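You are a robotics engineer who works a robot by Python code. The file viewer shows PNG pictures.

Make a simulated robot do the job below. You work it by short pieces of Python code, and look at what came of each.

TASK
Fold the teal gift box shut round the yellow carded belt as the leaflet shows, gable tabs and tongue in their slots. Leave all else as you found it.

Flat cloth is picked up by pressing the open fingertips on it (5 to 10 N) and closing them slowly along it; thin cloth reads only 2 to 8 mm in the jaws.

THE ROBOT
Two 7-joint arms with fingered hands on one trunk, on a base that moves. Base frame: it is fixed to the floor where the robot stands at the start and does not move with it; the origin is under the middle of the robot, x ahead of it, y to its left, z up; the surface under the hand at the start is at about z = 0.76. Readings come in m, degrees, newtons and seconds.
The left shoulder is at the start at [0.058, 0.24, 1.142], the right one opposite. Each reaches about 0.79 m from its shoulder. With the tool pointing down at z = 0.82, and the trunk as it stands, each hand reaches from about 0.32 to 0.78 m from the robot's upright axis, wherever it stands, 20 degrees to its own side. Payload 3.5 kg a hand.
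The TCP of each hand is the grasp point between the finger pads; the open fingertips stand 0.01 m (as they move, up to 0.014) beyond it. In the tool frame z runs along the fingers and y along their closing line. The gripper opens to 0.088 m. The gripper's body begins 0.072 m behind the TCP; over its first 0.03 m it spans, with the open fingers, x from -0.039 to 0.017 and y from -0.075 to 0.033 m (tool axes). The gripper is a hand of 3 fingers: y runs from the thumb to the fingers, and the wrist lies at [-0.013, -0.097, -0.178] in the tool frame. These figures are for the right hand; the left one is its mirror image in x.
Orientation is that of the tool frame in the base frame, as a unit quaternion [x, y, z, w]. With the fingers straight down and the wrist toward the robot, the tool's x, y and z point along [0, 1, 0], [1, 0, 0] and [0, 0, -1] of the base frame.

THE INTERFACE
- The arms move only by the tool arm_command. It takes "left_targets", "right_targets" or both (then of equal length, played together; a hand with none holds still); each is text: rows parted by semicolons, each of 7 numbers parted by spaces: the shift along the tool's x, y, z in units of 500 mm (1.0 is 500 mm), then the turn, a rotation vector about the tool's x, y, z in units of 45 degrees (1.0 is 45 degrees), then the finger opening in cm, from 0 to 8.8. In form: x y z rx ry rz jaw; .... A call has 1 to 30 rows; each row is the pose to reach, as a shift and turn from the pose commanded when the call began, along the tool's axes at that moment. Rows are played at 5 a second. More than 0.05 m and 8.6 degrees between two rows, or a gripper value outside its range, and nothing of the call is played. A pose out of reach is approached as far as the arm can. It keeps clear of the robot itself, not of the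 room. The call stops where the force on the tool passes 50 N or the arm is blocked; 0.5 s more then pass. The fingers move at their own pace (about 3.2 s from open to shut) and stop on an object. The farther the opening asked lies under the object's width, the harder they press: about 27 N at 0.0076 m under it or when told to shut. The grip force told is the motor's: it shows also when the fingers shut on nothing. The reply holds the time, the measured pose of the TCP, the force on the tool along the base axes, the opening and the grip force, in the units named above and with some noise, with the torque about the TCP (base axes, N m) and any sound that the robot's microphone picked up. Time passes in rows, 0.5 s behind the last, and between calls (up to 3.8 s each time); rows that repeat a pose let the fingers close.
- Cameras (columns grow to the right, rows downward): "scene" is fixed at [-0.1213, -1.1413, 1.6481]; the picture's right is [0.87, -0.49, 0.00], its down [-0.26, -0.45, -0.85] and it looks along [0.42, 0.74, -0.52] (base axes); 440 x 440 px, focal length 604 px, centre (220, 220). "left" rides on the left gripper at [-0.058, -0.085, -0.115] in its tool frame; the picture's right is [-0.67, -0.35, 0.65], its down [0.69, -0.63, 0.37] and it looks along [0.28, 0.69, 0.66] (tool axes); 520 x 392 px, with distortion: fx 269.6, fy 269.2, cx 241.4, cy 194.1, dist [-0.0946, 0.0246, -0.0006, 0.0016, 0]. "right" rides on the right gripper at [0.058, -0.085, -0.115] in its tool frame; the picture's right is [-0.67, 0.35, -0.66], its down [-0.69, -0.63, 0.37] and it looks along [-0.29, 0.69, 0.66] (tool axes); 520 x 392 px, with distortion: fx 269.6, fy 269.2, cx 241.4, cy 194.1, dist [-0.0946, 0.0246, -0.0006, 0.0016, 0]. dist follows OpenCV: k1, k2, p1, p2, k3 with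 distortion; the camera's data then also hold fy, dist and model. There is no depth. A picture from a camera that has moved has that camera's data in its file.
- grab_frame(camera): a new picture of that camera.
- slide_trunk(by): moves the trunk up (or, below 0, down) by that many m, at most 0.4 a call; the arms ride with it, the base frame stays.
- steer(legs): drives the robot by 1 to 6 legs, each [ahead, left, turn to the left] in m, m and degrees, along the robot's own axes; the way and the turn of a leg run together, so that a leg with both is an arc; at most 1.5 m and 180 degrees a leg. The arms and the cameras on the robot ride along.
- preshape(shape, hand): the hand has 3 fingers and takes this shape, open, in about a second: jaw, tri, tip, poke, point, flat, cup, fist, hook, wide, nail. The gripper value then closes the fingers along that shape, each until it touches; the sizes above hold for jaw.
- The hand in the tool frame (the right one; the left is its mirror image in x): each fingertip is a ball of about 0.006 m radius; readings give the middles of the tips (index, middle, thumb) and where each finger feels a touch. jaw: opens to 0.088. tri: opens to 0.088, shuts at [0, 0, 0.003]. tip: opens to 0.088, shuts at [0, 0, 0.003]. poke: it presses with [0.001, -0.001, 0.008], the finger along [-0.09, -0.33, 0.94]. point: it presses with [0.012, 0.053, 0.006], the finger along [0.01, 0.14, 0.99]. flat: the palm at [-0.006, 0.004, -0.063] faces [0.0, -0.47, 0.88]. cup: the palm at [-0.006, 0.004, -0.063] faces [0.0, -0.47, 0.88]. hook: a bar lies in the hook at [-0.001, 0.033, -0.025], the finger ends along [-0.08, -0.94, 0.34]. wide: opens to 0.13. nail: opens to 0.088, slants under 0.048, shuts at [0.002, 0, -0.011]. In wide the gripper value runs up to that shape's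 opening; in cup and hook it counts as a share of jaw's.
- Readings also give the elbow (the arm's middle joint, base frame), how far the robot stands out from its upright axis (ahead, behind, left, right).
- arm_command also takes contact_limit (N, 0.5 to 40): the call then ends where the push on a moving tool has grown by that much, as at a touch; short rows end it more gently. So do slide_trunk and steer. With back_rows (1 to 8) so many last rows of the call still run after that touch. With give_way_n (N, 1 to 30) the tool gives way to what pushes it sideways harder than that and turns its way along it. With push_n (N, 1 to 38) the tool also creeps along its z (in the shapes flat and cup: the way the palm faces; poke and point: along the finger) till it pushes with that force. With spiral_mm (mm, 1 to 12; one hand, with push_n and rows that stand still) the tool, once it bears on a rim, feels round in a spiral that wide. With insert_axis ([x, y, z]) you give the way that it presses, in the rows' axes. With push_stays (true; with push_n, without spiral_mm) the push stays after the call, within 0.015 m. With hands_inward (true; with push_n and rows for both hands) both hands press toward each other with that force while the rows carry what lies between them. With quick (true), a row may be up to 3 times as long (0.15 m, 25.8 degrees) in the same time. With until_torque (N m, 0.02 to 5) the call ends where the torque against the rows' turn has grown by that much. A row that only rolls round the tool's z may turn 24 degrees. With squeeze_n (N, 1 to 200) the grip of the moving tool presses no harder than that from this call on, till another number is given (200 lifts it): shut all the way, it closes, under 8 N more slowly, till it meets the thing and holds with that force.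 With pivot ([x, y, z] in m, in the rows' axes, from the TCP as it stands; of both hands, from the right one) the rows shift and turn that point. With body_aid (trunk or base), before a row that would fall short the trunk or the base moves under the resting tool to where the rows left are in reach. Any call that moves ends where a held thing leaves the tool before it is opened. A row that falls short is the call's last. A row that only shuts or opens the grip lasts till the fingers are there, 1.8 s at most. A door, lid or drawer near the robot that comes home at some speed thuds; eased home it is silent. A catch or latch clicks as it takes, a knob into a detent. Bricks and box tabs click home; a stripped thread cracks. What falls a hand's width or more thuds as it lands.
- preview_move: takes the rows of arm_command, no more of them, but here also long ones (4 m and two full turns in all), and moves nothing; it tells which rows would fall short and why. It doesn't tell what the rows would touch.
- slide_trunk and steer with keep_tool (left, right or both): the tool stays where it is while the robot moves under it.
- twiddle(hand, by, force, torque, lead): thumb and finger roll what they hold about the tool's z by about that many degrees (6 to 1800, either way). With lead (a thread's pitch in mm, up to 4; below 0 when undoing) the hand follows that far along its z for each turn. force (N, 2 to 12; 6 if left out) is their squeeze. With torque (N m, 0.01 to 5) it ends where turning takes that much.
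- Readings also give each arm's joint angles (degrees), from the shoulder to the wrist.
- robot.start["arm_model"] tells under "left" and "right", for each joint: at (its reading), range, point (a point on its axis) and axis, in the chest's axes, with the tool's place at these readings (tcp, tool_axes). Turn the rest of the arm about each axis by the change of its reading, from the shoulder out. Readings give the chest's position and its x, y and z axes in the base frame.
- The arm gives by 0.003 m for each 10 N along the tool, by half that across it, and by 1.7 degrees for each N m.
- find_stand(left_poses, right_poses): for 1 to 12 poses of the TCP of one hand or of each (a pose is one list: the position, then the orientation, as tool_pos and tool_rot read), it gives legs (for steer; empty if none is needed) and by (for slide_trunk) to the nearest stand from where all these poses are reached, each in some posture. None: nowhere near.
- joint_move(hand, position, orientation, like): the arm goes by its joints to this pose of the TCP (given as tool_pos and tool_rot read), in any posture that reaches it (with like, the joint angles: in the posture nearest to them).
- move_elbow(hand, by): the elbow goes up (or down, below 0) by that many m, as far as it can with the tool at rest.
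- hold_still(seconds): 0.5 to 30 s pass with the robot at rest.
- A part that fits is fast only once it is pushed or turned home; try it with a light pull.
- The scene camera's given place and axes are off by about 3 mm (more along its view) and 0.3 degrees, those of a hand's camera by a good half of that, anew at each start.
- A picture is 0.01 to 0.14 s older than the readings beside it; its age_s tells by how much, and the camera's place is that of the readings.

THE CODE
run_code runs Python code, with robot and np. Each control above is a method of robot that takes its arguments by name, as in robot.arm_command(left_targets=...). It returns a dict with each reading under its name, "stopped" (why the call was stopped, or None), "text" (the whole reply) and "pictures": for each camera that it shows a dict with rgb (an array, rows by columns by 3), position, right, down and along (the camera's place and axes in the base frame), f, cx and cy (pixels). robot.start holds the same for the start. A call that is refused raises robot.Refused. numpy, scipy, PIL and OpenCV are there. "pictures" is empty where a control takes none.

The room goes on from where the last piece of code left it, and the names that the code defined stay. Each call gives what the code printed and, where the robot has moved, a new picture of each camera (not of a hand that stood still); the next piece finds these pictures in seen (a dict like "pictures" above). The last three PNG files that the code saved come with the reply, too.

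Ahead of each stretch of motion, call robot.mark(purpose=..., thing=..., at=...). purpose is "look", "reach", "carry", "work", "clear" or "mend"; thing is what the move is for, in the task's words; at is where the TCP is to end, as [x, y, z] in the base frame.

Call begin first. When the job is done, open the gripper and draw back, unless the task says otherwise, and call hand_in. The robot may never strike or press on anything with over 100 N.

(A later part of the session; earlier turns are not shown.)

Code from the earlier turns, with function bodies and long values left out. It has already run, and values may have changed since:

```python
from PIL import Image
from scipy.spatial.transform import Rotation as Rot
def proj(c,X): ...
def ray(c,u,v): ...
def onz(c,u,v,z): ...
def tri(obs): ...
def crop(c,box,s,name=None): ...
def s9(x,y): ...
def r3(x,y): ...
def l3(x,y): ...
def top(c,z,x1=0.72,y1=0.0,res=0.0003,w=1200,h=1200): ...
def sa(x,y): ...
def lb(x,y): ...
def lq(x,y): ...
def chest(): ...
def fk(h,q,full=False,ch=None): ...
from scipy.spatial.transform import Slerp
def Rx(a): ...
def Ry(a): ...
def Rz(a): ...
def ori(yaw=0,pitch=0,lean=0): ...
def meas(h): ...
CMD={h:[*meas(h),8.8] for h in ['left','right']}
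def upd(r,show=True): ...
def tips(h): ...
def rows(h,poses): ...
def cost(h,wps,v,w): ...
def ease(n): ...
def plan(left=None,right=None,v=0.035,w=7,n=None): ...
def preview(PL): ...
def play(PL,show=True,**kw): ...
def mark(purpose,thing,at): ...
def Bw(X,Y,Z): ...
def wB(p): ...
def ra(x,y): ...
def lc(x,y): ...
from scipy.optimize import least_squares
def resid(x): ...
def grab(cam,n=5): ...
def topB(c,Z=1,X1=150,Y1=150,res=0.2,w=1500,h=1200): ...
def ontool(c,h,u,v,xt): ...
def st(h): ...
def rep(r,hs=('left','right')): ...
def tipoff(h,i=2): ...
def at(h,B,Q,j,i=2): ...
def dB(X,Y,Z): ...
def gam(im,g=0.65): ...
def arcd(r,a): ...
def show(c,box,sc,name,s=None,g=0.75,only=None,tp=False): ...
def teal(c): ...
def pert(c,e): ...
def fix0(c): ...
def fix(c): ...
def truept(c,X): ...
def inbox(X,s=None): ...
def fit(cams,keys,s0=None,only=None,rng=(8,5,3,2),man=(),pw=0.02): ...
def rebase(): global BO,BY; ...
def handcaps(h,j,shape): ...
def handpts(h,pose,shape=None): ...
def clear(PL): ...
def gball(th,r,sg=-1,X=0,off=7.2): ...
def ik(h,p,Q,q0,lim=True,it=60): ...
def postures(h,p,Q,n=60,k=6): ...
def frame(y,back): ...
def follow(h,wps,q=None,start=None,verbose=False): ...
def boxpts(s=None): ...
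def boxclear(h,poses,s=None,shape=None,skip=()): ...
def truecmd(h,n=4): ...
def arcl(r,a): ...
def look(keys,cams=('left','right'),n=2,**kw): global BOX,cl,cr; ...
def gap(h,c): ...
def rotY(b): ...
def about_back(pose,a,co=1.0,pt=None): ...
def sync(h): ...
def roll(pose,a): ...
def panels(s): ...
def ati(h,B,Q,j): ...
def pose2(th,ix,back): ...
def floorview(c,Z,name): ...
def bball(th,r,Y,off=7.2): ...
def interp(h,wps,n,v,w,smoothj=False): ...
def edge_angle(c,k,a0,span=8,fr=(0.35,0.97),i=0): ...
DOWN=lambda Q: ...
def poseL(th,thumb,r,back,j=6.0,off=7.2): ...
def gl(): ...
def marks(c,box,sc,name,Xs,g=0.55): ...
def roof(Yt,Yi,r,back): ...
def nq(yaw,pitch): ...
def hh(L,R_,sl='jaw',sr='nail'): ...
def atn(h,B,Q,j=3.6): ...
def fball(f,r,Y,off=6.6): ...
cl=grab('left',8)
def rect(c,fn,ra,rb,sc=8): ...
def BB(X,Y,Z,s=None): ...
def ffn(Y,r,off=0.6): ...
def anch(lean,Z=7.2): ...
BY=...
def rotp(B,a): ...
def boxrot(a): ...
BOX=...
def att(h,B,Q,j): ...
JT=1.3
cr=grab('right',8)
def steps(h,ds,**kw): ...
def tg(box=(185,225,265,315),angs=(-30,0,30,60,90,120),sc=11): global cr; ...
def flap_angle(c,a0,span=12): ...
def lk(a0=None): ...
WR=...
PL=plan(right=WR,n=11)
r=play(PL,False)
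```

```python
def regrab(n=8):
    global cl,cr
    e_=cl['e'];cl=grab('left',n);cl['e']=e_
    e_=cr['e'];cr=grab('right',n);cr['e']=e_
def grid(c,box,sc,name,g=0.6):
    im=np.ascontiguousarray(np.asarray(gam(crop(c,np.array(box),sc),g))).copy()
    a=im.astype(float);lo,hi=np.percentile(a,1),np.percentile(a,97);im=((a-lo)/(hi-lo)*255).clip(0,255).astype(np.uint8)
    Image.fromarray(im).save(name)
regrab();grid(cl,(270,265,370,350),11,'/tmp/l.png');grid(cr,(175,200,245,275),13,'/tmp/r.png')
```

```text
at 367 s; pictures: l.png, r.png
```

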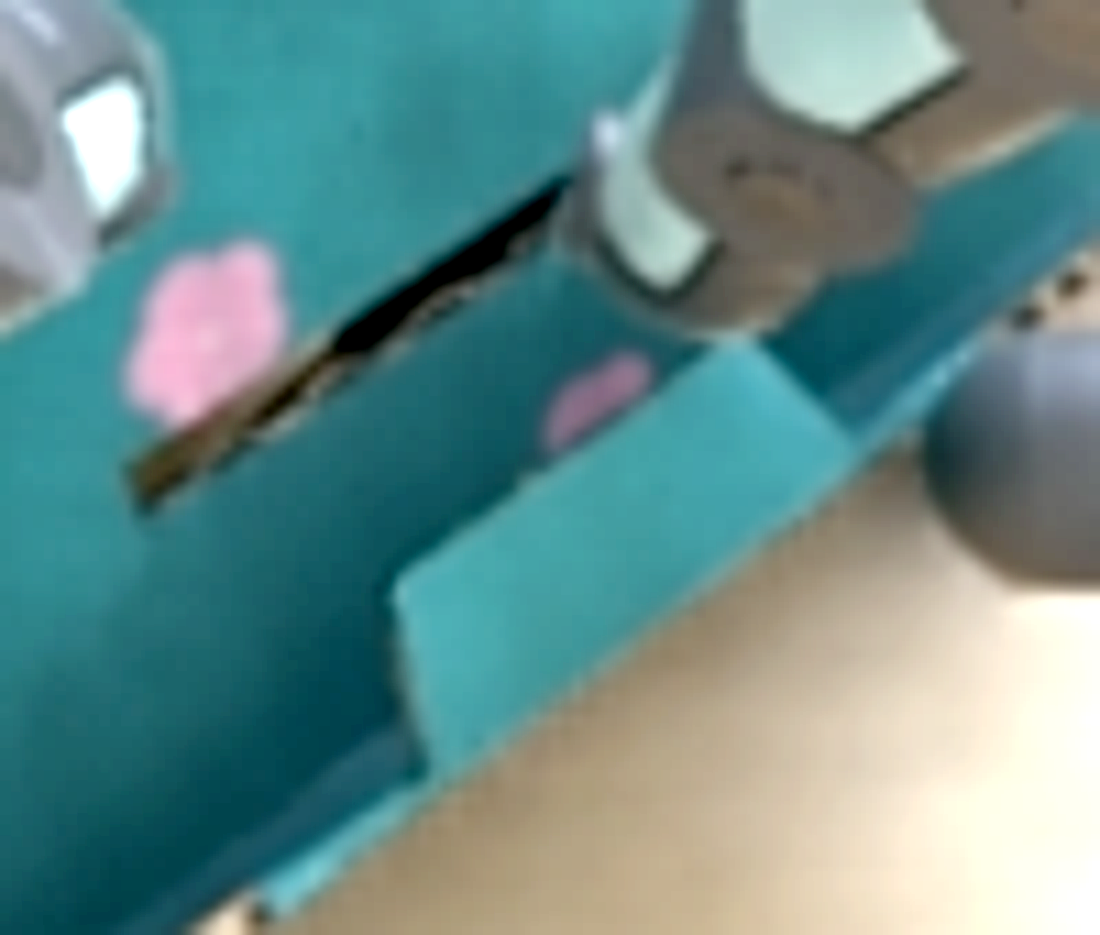

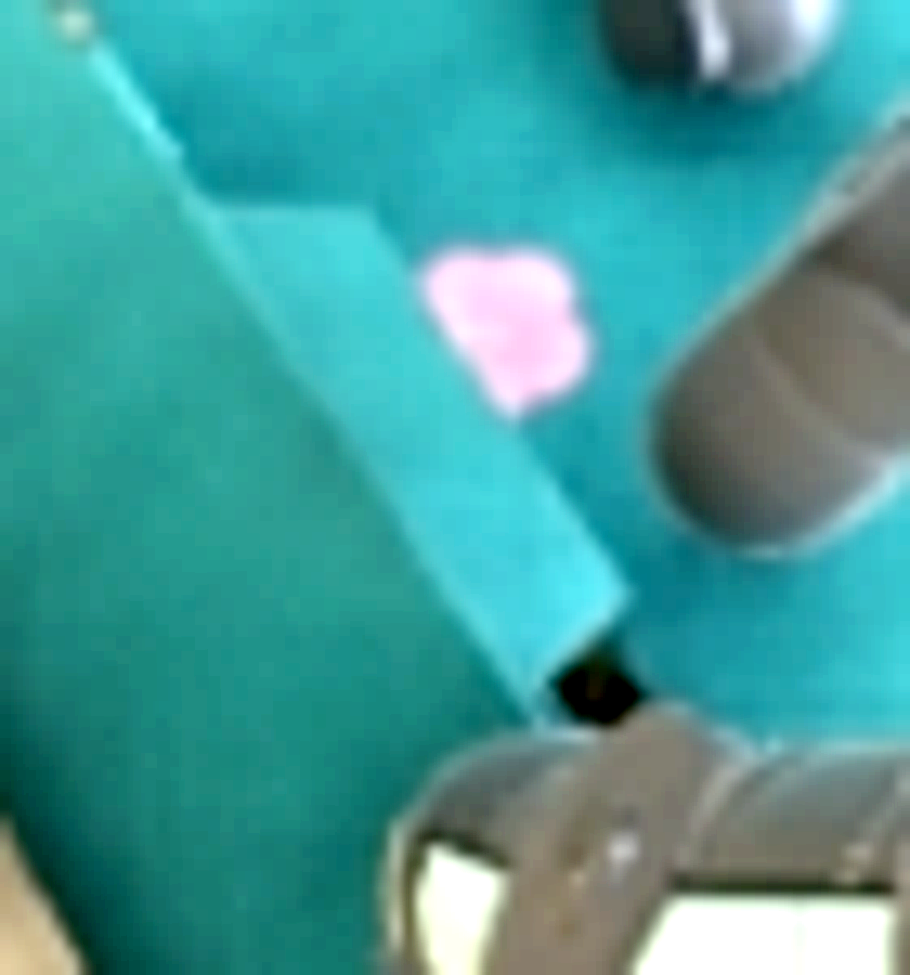

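```python
def px(u,v,box,sc): return np.array([u/sc+box[0]-.5,v/sc+box[1]-.5])
def tri2(a,b):
    so=least_squares(lambda x:np.r_[proj(fix(cl),BB(*x))-a,proj(fix(cr),BB(*x))-b],[-45,0,30.]);return so.x,np.abs(so.fun).max()
def pol(x): return round(float(np.hypot(x[0]+45.3,x[2]-0.7)),1),round(float(np.degrees(np.arctan2(x[2]-0.7,-45.3-x[0]))),1)
L_=lambda u,v:px(u,v,(270,265),11);R__=lambda u,v:px(u,v,(175,200),13)
for n,a,b in [('baseL',(437,787),(205,210)),('tipL',(398,583),(372,207)),('tipR',(745,332),(633,595)),('baseR',(858,450),(532,700)),('flower',(208,333),(508,325))]:
    x,e=tri2(L_(*a),R__(*b));print(n,x.round(1),round(e,2),pol(x))
def onfront(c,u):
    so=least_squares(lambda x:proj(fix(c),ffn(np.array(-x[0]),np.array(x[1])))-u,[0,60.]);X=inbox(ffn(np.array(-so.x[0]),np.array(so.x[1])));return so.x.round(1),X.round(1),pol(X)
for a in [(122,466),(143,515),(560,178),(545,245)]: print(onfront(cl,L_(*a)))
print(onfront(cl,L_(208,333)),onfront(cr,R__(508,325)))
print(inbox(fix(cl)['position']),inbox(fix(cr)['position']))
```

```text
baseL [-50.7  14.7  29.4] 0.85 (29.2, 79.3)
tipL [-43.5  12.   34.1] 0.3 (33.5, 93.0)
tipR [-43.6 -11.9  33.9] 0.28 (33.3, 92.9)
baseR [-50.5 -14.8  29.6] 0.39 (29.3, 79.9)
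flower [-27.6   9.6  31.1] 0.7 (35.2, 120.2)
(array([16.6, 60.2]), array([-29.9,  16.6,  27.4]), (30.8, 120.1))
(array([16.1, 63.7]), array([-31.6,  16.1,  24.3]), (27.3, 120.1))
(array([-14.4,  60.5]), array([-30. , -14.4,  27.1]), (30.5, 120.1))
(array([-12.5,  63.9]), array([-31.7, -12.5,  24.2]), (27.2, 120.1))
(array([ 9.9, 56. ]), array([-27.8,   9.9,  31. ]), (35.0, 120.0)) (array([ 9.1, 55.5]), array([-27.5,   9.1,  31.4]), (35.5, 120.0))
[-73.78501411  76.16956566 170.92137547] [-192.21919227  -61.57304234   84.10381959]
at 367 s; pictures: none, as the robot has not moved
```

```python
rebase()
def fl(al,rad,Y,off=6.6):
    a=np.radians(al);return np.array([-45.3-rad*np.cos(a)-off*np.sin(a),Y,0.7+rad*np.sin(a)-off*np.cos(a)])
def tuck(al,rad,yaw=59,b=25,Y=-21): return att('right',fl(al,rad,Y),rotY(105-al)@nq(yaw,b),JT)
T=tuck(94,22.5)
ix=wB(T[0]+T[1]@[0,0.0125,0.003]);print(ix.round(1),pol(ix))
Qm=Slerp([0,1],Rot.from_matrix([CMD['right'][1],T[1]]))(0.75).as_matrix()
WR=[att('right',fl(90,25,-22),Qm,JT),T]
PL=plan(right=WR,n=9);PL['right']+=[T]*2;preview(PL);clear(PL);print(hh(CMD['left'],tuck(108,21),'jaw','tip'));boxclear('right',[T,tuck(105,22)],BOX,skip=('flap','tong'))
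mark('work','tongue into the front slot',T[0])
r=play(PL,False);rep(r,('right',));print('F box',(np.array(r['right_mean force'])@Rz(BY)).round(1))
look(['x','y','yaw'],cams=('left','right'),n=6,only=['front','back'])
grid(cl,(270,265,370,350),11,'/tmp/l.png');grid(cr,(185,200,255,275),13,'/tmp/r.png')
```

```text
[-40.7  -1.2  36.5] (36.1, 97.4)
every row is in reach
right fingertips at the last pose, as now bent (base frame): [[0.488, -0.063, 0.795], [0.494, -0.098, 0.826], [0.492, -0.086, 0.783]]
hand-hand [20, 19, 19, 18, 17, 16, 16, 15, 15, 15, 15]
right table [22, 22, 21, 21, 20, 20, 19, 18, 17, 17, 17]
7(0,3)
right box ['front/3:8', 'front/3:1']
t 369.5 stopped: None {'left_mean force': [0.98, 1.76, 10.58], 'left_still pressing with': 11, 'right_mean force': [-1.07, -1.54, 1.51]}
right TCP [-48.  -12.3  33.4] cmd [-46.6 -12.   32.7] F [-1.2, -1.0, 0.7] M [-0.03, 0.02, -0.03] w 0.0124 0.0
   tips [[-42.4, -1.8, 35.8], [-58.4, -33.1, 67.7], [-52.5, -21.4, 25.3]] touch [[0.0016, 0.013, 0.0097], None, [-0.0049, -0.0128, 0.0088]] q [40.7, 35.5, -36.6, 75.5, 134.4, -73.1, -72.3] elb [0.2467, -0.3749, 0.9417]
F box [-1.8 -0.6  1.5]
fit {'x': 0.33, 'y': -0.37, 'yaw': -0.03} [64, 45] rms 0.33 [[0.5, 1.0, 0.2, -0.3, 0.1, 0.1], [0.5, 0.0, 0.6, -0.0, 0.1, -0.1]]
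left tips seen [[21.2, 6.9, 52.4], [27.1, 15.6, 41.6], [-21.0, 20.5, 48.4]]
right tips seen [[-41.9, -1.5, 36.4], [-57.9, -32.7, 68.3], [-51.9, -21.0, 25.9]]
at 370 s; pictures: scene, right, l.png, r.png
```

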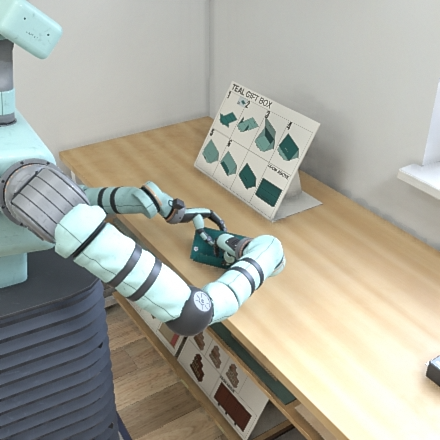

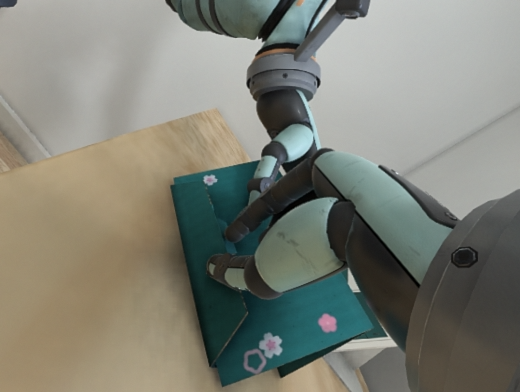

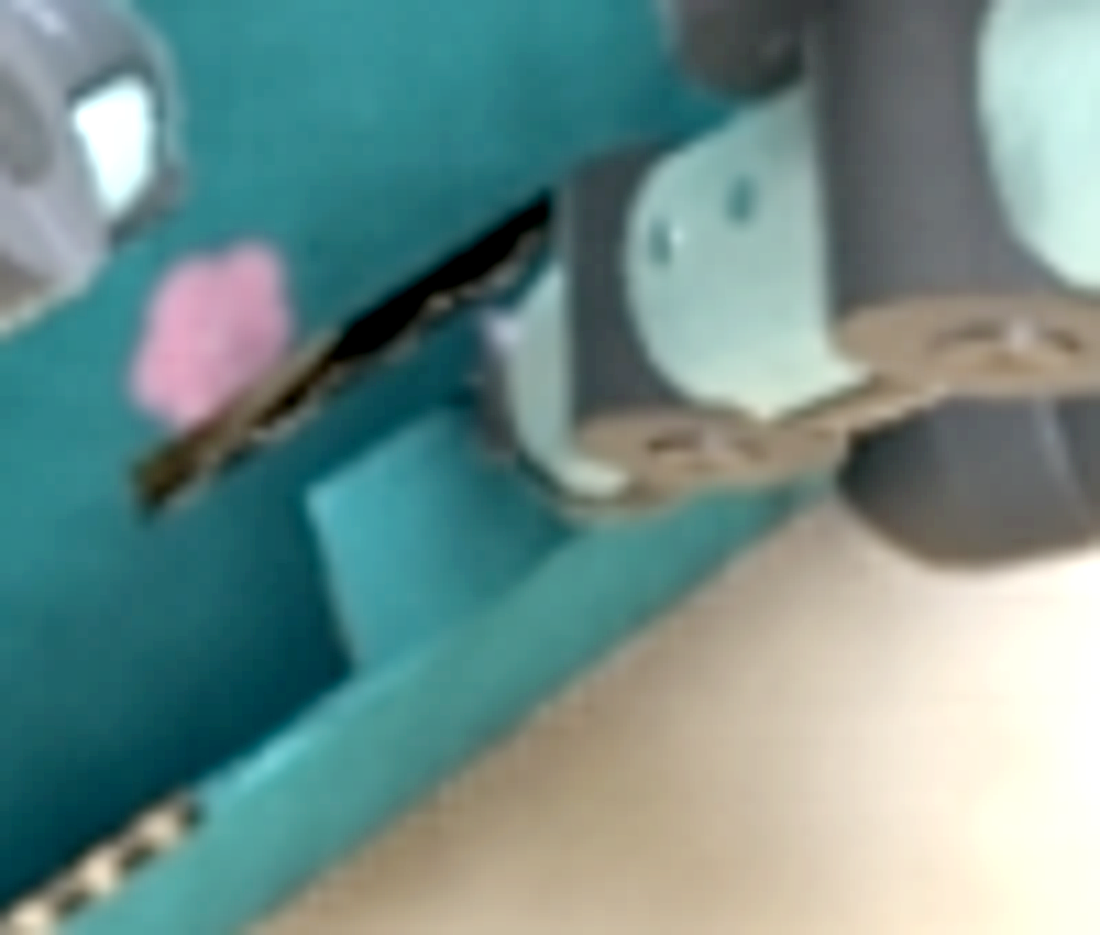

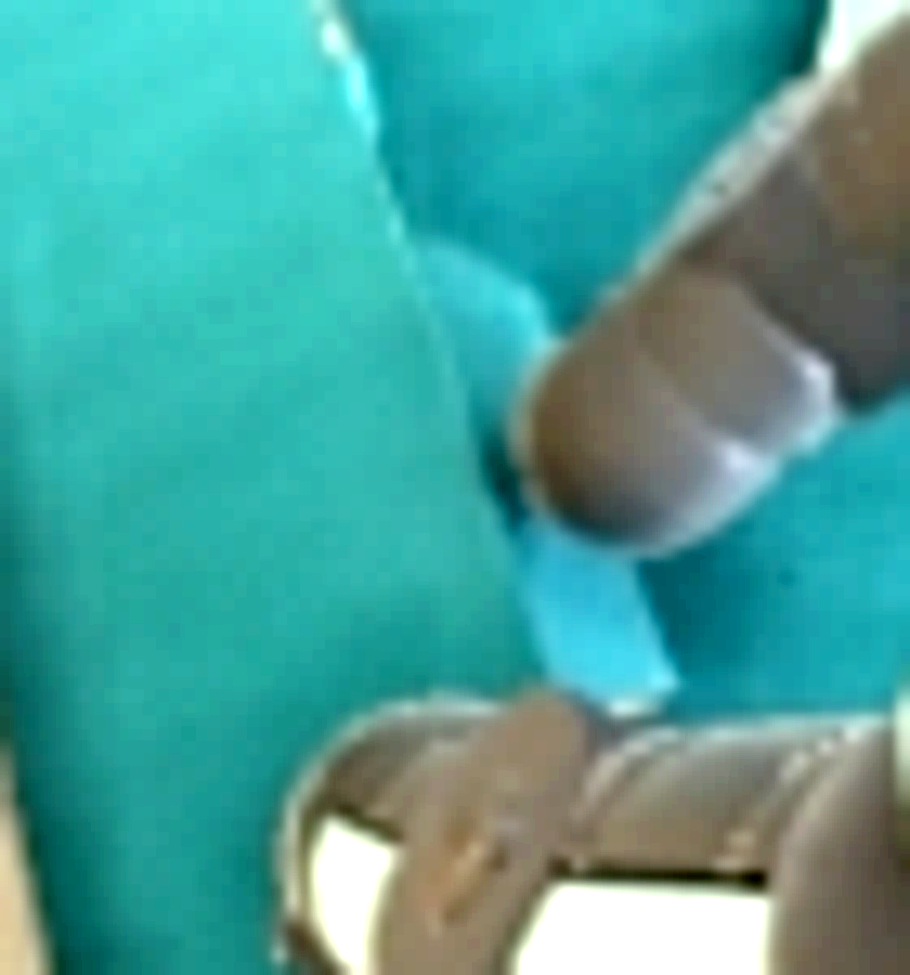

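```python
R__=lambda u,v:px(u,v,(185,200),13)
def atY(c,u,Y):
    so=least_squares(lambda x:proj(fix(c),BB(x[0],np.float64(Y),x[1]))-u,[-45,30.]);X=np.array([so.x[0],Y,so.x[1]]);return X.round(1),pol(X)
for n,a,b in [('baseL',(362,682),(408,238)),('tipL',(308,492),(532,288))]:
    x,e=tri2(L_(*a),R__(*b));print(n,x.round(1),round(e,2),pol(x))
print(atY(cr,R__(532,288),12),atY(cr,R__(678,688),-12),atY(cl,L_(308,492),12))
for a in [(128,470),(147,518)]: print(onfront(cl,L_(*a)))
```

```text
baseL [-44.8  14.5  29.3] 0.71 (28.6, 91.0)
tipL [-37.4  12.3  32.6] 0.49 (32.8, 103.9)
(array([-38.3,  12. ,  32.7]), (32.7, 102.3)) (array([-38. , -12. ,  32.6]), (32.8, 102.9)) (array([-37.2,  12. ,  32.4]), (32.7, 104.3))
(array([16.5, 60.4]), array([-30. ,  16.5,  27.2]), (30.6, 120.1))
(array([16.1, 63.8]), array([-31.6,  16.1,  24.3]), (27.2, 120.1))
at 370 s; pictures: none, as the robot has not moved
```

```python
T=tuck(100,20.3)
PL=plan(right=[T],n=4);PL['right']+=[T]*2
mark('work','tongue into the front slot',T[0])
def see():
    print('F box',(np.array(r.get('right_mean force',r['right_wrist_force']))@Rz(BY)).round(1))
    look(['x','y','yaw'],cams=('left','right'),n=6,only=['front','back'])
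    for c,box,sc,nm in ((cl,(270,265,370,350),11,'/tmp/l.png'),(cr,(185,200,255,275),13,'/tmp/r.png')): grid(c,box,sc,nm)
r=play(PL,False);rep(r,('right',));see()
```

```text
t 371.2 stopped: None {'left_mean force': [0.46, 2.1, 11.54], 'left_still pressing with': 11, 'right_mean force': [-1.15, -1.25, 1.94]}
right TCP [-43.4 -12.4  30.1] cmd [-43.6 -12.   30.5] F [-1.3, -2.0, 2.1] M [0.01, 0.03, -0.05] w 0.0146 4.7
   tips [[-38.3, -1.2, 32.4], [-51.4, -34.0, 68.4], [-48.0, -17.7, 23.4]] touch [[0.0028, 0.0106, 0.0084], None, [-0.003, -0.0112, 0.0086]] q [44.2, 35.3, -39.5, 73.0, 133.9, -74.3, -66.5] elb [0.2607, -0.3703, 0.9514]
F box [-1.7 -0.3  1.9]
fit {'x': 1.3, 'y': -0.37, 'yaw': 0.02} [61, 46] rms 0.36 [[0.2, 0.6, 0.5, -0.2, 0.0, 0.1], [0.9, -0.7, -0.1, 0.2, 0.2, -0.0]]
left tips seen [[21.1, 6.8, 52.5], [27.1, 15.5, 41.7], [-21.0, 20.4, 48.4]]
right tips seen [[-39.2, -0.3, 34.4], [-52.5, -33.3, 70.2], [-49.0, -16.9, 25.3]]
at 371 s; pictures: scene, right, l.png, r.png
```

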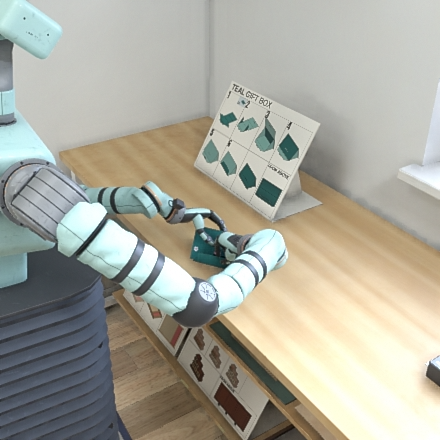

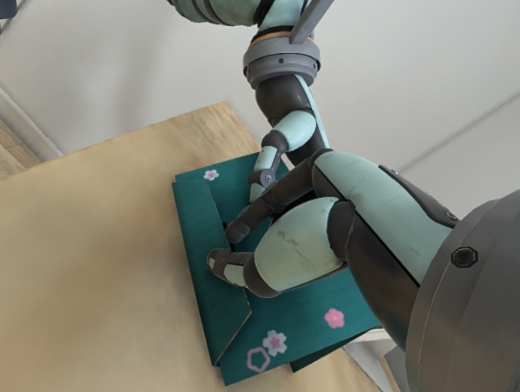

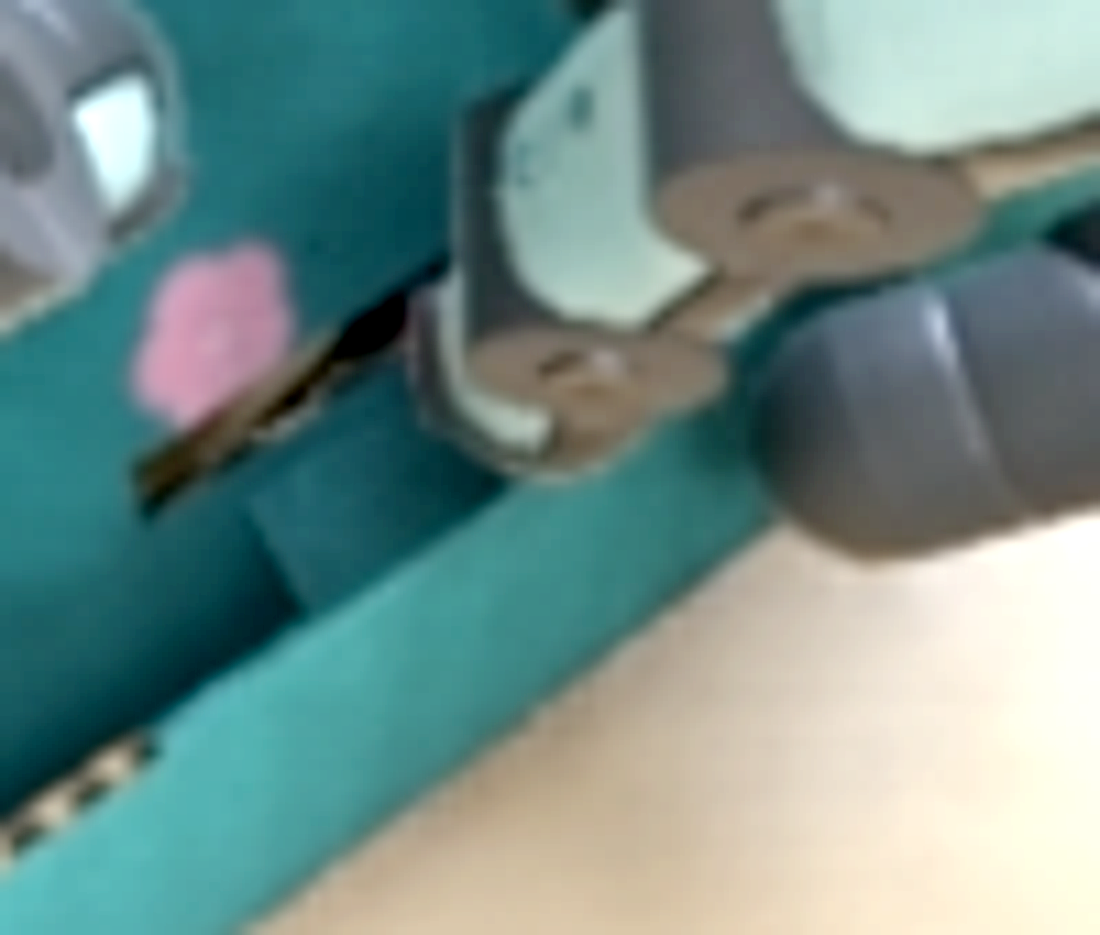

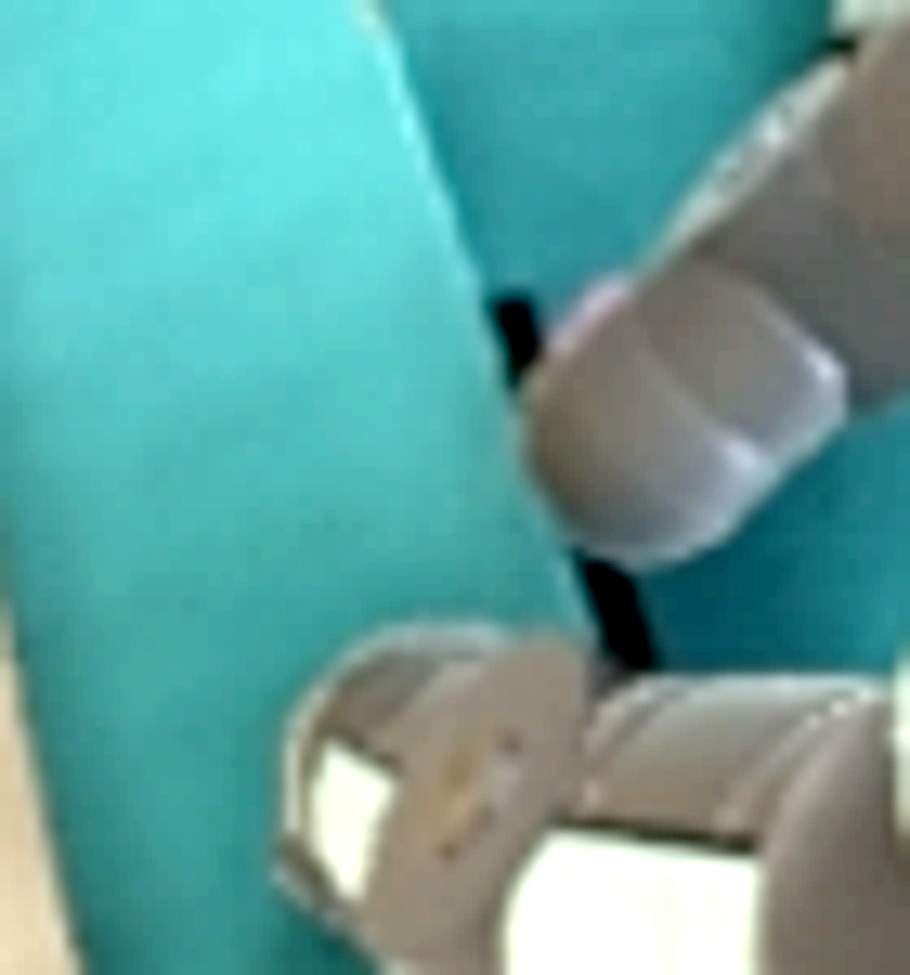

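```python
def tongfit(b,t):
    def mdl(x):
        a=np.radians(x[0]);B=np.array([-45.3-29.1*np.cos(a),14.7+x[2],0.7+29.1*np.sin(a)]);d=np.radians(x[1])
        return B,B+[-8.4*np.cos(d),-2.7,8.4*np.sin(d)]
    so=least_squares(lambda x:np.r_[proj(fix(cl),BB(*mdl(x)[0]))-L_(*b),proj(fix(cl),BB(*mdl(x)[1]))-L_(*t),0.3*x[2]],[95,190.,0])
    B,T_=mdl(so.x);print('alpha',round(so.x[0]+1.3,1),'phi',round(so.x[1]-so.x[0]-1.3,1),'dy',so.x[2].round(1),'tip',T_.round(1),pol(T_),so.fun.round(2))
tongfit((303,617),(243,497))
print('earlier:');tongfit((362,682),(308,492));tongfit((437,787),(398,583))
for a in [(128,470),(147,518)]: print(onfront(cl,L_(*a)))
print(inbox(fix(cr)['position']))
regrab();grid(cl,(275,290,325,330),20,'/tmp/l.png',0.5);grid(cr,(185,200,255,275),13,'/tmp/r.png')
```

```text
alpha 99.2 phi 107.7 dy 0.1 tip [-33.8  12.1  25.7] (27.5, 114.7) [ 0.45 -0.1  -0.47  0.09  0.04]
earlier:
alpha 91.5 phi 66.8 dy 0.2 tip [-37.4  12.2  32.9] (33.2, 103.8) [ 0.01 -0.   -0.   -0.    0.06]
alpha 80.8 phi 66.6 dy 0.2 tip [-43.6  12.2  33.8] (33.2, 93.0) [ 0.06 -0.38 -0.06  0.39  0.07]
(array([16.5, 60.5]), array([-30. ,  16.5,  27.1]), (30.5, 120.1))
(array([16.1, 63.8]), array([-31.7,  16.1,  24.2]), (27.2, 120.1))
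[-166.34680121  -90.31762935   90.22462583]
at 371 s; pictures: l.png, r.png
```

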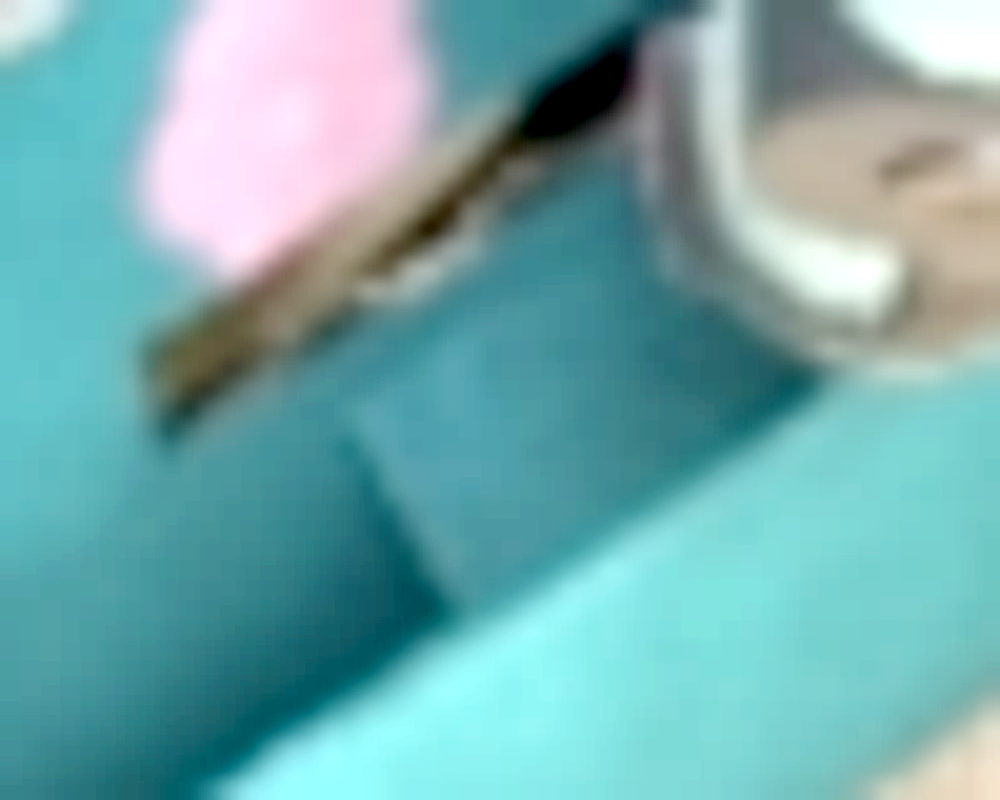

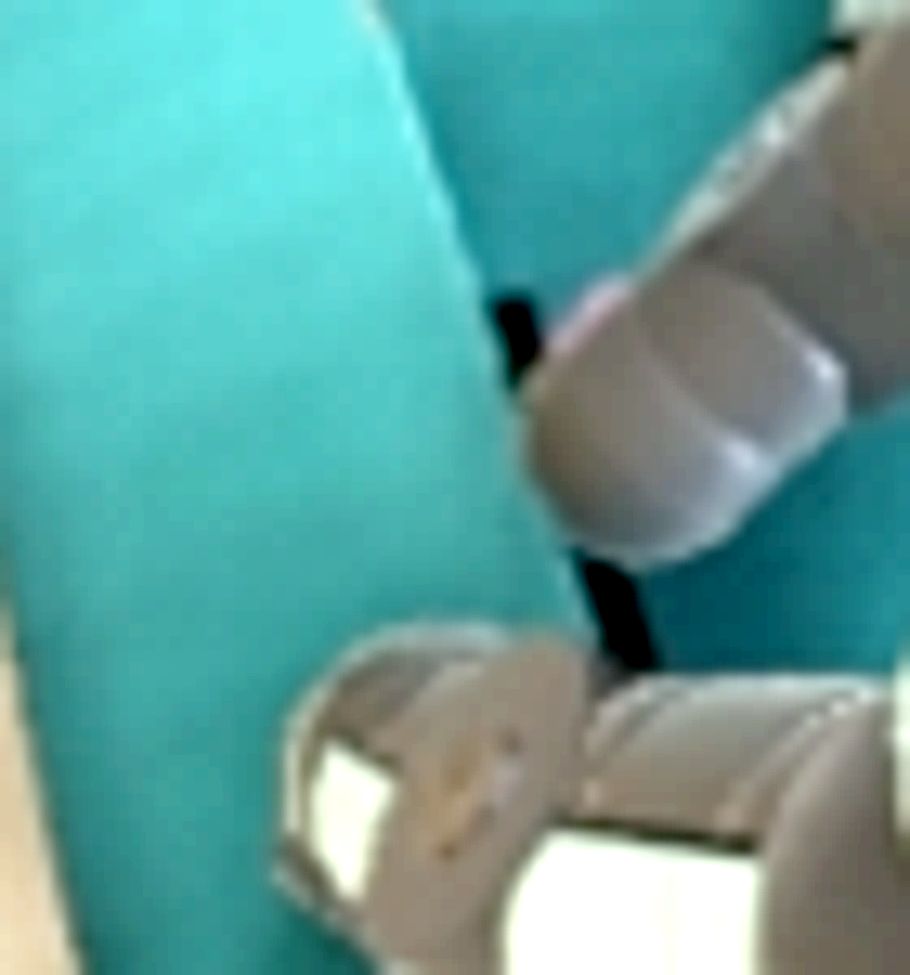

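```python
T=tuck(103,21.2)
PL=plan(right=[T],n=2);PL['right']+=[T]*2
r=play(PL,False);rep(r,('right',));see()
```

```text
t 372.5 stopped: None {'left_mean force': [0.9, 1.55, 11.39], 'left_still pressing with': 11, 'right_mean force': [-0.86, -1.79, 0.79]}
right TCP [-41.9 -11.8  31. ] cmd [-41.8 -12.   31.2] F [-1.4, -2.1, 0.6] M [0.01, 0.0, -0.05] w 0.012 2.0
   tips [[-37.6, -2.7, 32.3], [-48.6, -34.3, 72.2], [-46.9, -16.3, 25.0]] touch [[0.0027, 0.0101, 0.0083], None, [-0.0028, -0.0096, 0.0072]] q [45.9, 35.6, -41.2, 72.7, 133.4, -74.6, -62.8] elb [0.2698, -0.3685, 0.9621]
F box [-1.8 -0.9  0.8]
fit {'x': -0.19, 'y': -0.92, 'yaw': -0.31} [57, 65] rms 0.51 [[0.8, 1.1, -0.0, -0.3, 0.2, 0.2], [1.9, -0.9, 0.4, 0.3, 0.4, -0.2]]
left tips seen [[21.1, 6.8, 52.3], [27.1, 15.5, 41.4], [-21.0, 20.3, 48.2]]
right tips seen [[-35.9, -1.3, 35.4], [-47.0, -33.1, 75.2], [-45.0, -15.0, 28.0]]
at 372 s; pictures: scene, l.png, r.png
```

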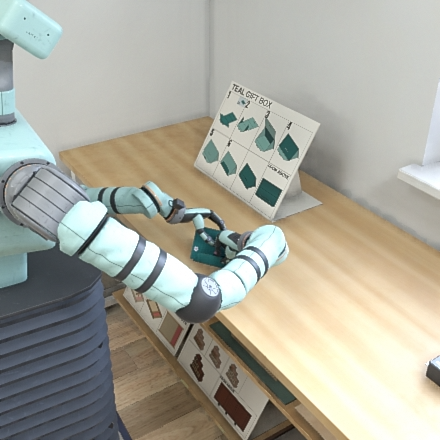

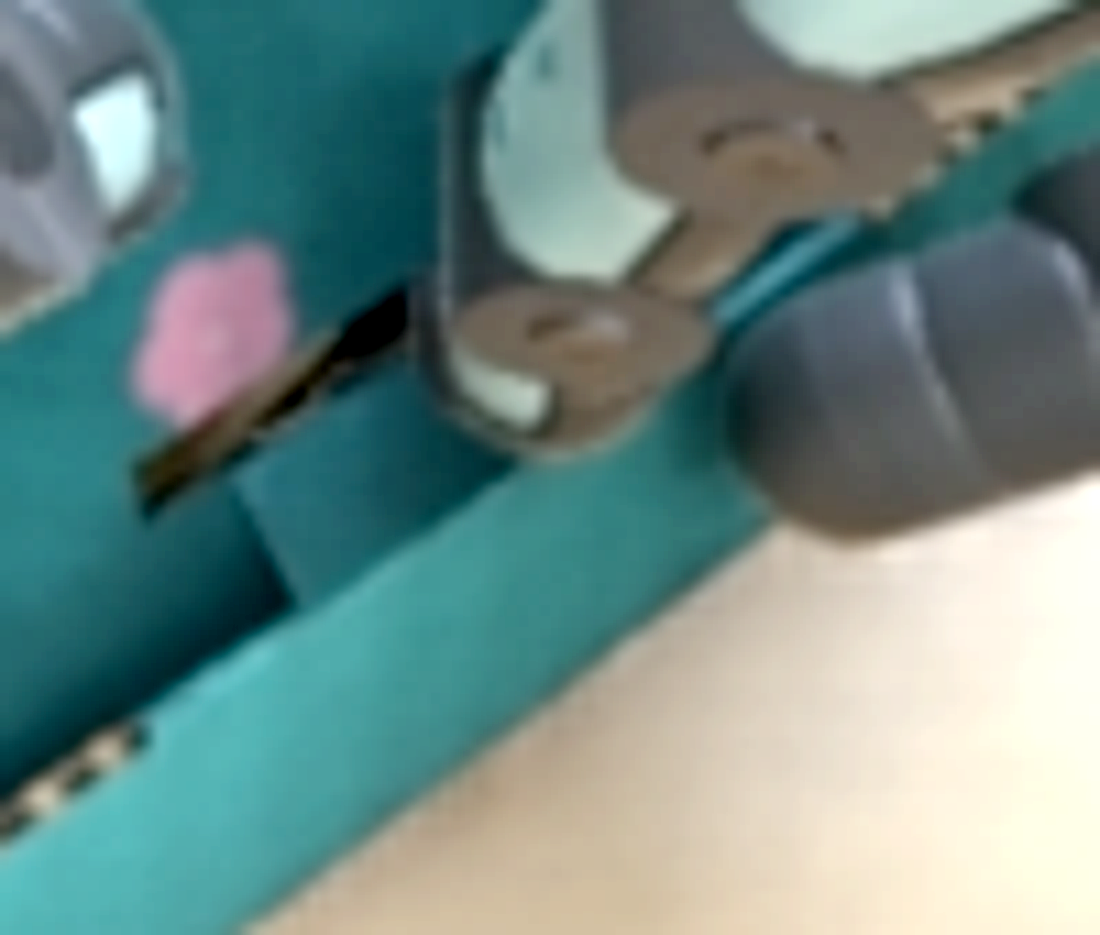

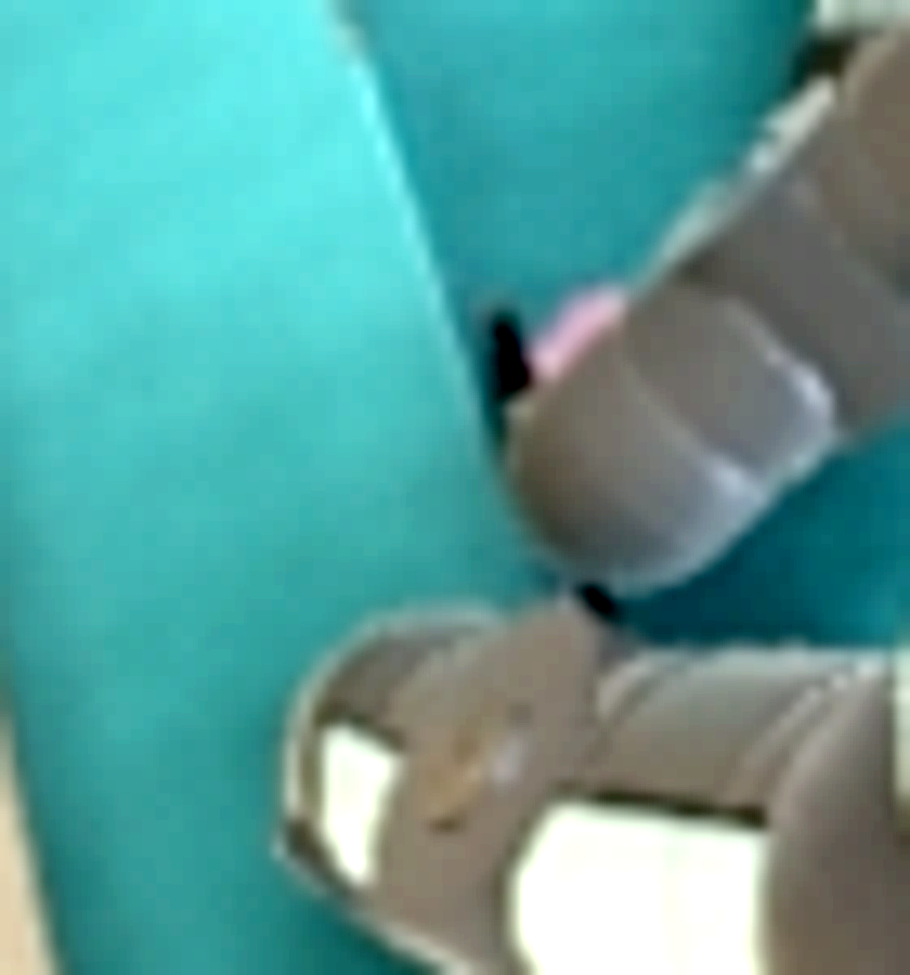

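```python
look(['x','y','yaw'],cams=('left',),n=8,only=['front','back'])
tongfit((298,610),(232,478))
for a in [(128,470),(147,518)]: print(onfront(cl,L_(*a)))
grid(cl,(270,265,370,350),11,'/tmp/l.png');grid(cl,(275,290,325,330),20,'/tmp/l2.png',0.5)
```

```text
fit {'x': 1.87, 'y': -0.34, 'yaw': 0.12} [58] rms 0.32 [[-0.0, 0.4, 0.4, -0.2, -0.0, 0.0]]
left tips seen [[20.9, 6.8, 52.8], [26.9, 15.5, 42.0], [-21.2, 20.5, 48.6]]
alpha 99.8 phi 100.4 dy 0.2 tip [-33.1  12.2  26.6] (28.6, 115.2) [ 0.27 -0.04 -0.27  0.03  0.05]
(array([16.4, 60.6]), array([-30.1,  16.4,  27. ]), (30.4, 120.1))
(array([16., 64.]), array([-31.7,  16. ,  24.1]), (27.0, 120.1))
at 372 s; pictures: l.png, l2.png
```

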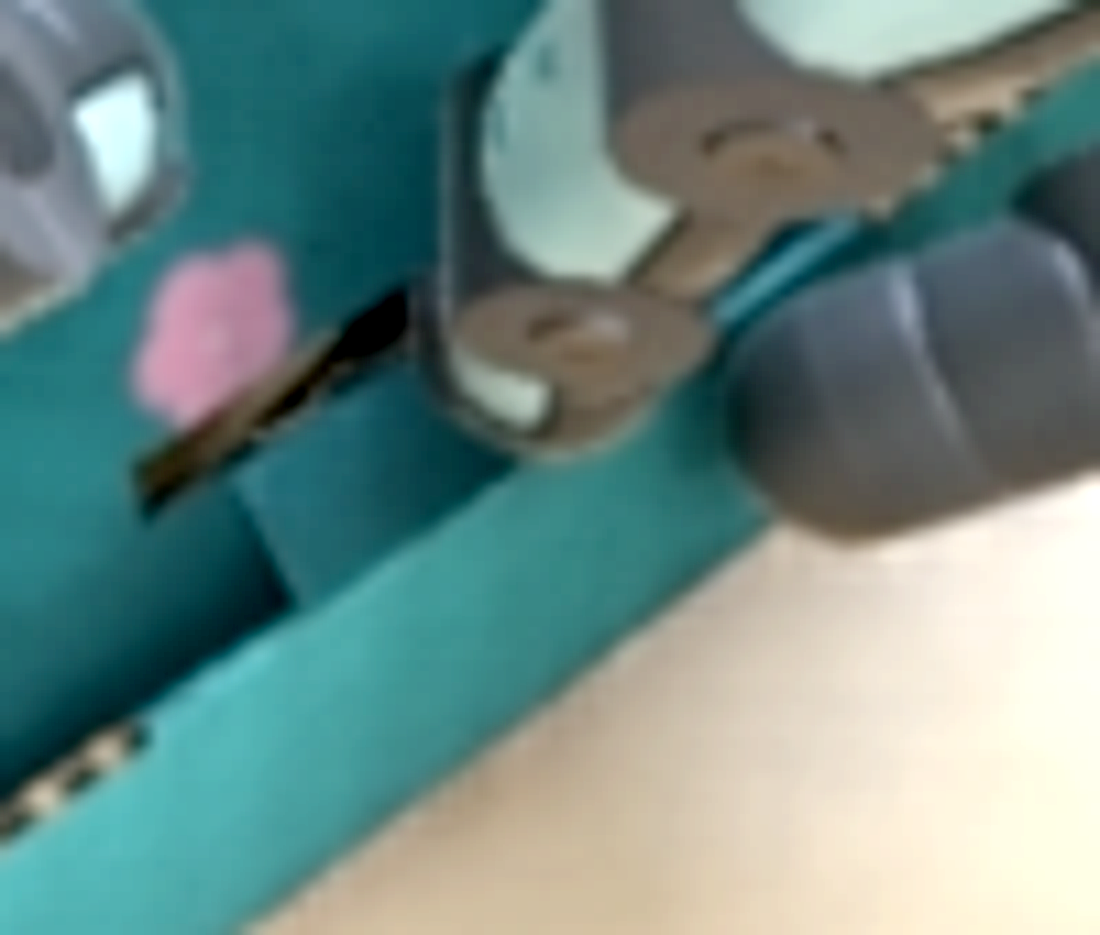

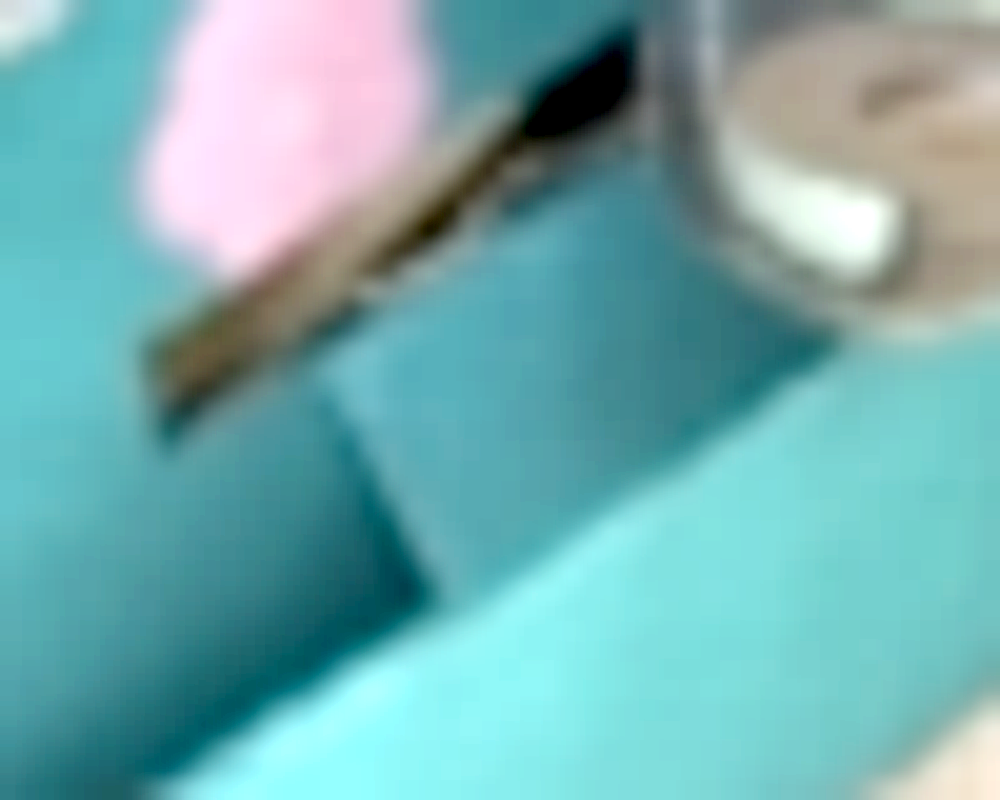

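```python
mark('work','tongue into the front slot',CMD['right'][0]+dB(5,0,-1))
r=steps('right',[(1.3,0,-0.1),(2.6,0,-0.35),(3.9,0,-0.7),(5,0,-1.1),(5,0,-1.1),(5,0,-1.1)]);rep(r,('right',))
def see():
    global cr
    print('F box',(np.array(r.get('right_mean force',r['right_wrist_force']))@Rz(BY)).round(1))
    grab('left',2);look(['x','y','yaw'],cams=('left',),n=6,only=['front','back']);cr=grab('right',4)
    for c,box,sc,nm in ((cl,(270,265,370,350),11,'/tmp/l.png'),(cr,(185,200,255,275),13,'/tmp/r.png')): grid(c,box,sc,nm)
see()
```

```text
right true cmd [-37.1 -11.9  32.6] mine [-36.8 -12.   30.1] meas [-37.1 -12.2  33.4]
t 374.6 stopped: stopped in row 6 (right hand): the held thing left the tool; the commanded pose is now the measured one {'left_mean force': [1.72, 2.02, 10.81], 'left_still pressing with': 11, 'right_mean force': [-3.79, -3.2, 3.28], 'stopped in row 6 (right hand)': 'the held thing left the tool; the commanded pose is now the measured one'}
right TCP [-37.1 -12.2  33.4] cmd [-37.1 -11.9  32.6] F [-5.3, -1.7, 2.1] M [-0.02, 0.08, -0.04] w 0.0152 0.1
   tips [[-30.3, -0.6, 36.0], [-41.2, -32.4, 67.4], [-43.9, -22.3, 24.1]] touch [None, None, [-0.0029, -0.017, 0.0107]] q [46.7, 34.9, -41.2, 71.6, 133.6, -75.0, -62.8] elb [0.2718, -0.3647, 0.9568]
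F box [-5.  -0.3  3.3]
fit {'x': 0.74, 'y': -1.79, 'yaw': 2.64} [58] rms 0.66 [[-0.0, 0.6, 0.5, -0.0, -0.1, 0.1]]
left tips seen [[22.9, 7.2, 52.9], [30.4, 14.4, 42.5], [-18.5, 22.7, 48.6]]
at 375 s; pictures: scene, right, l.png, r.png
```

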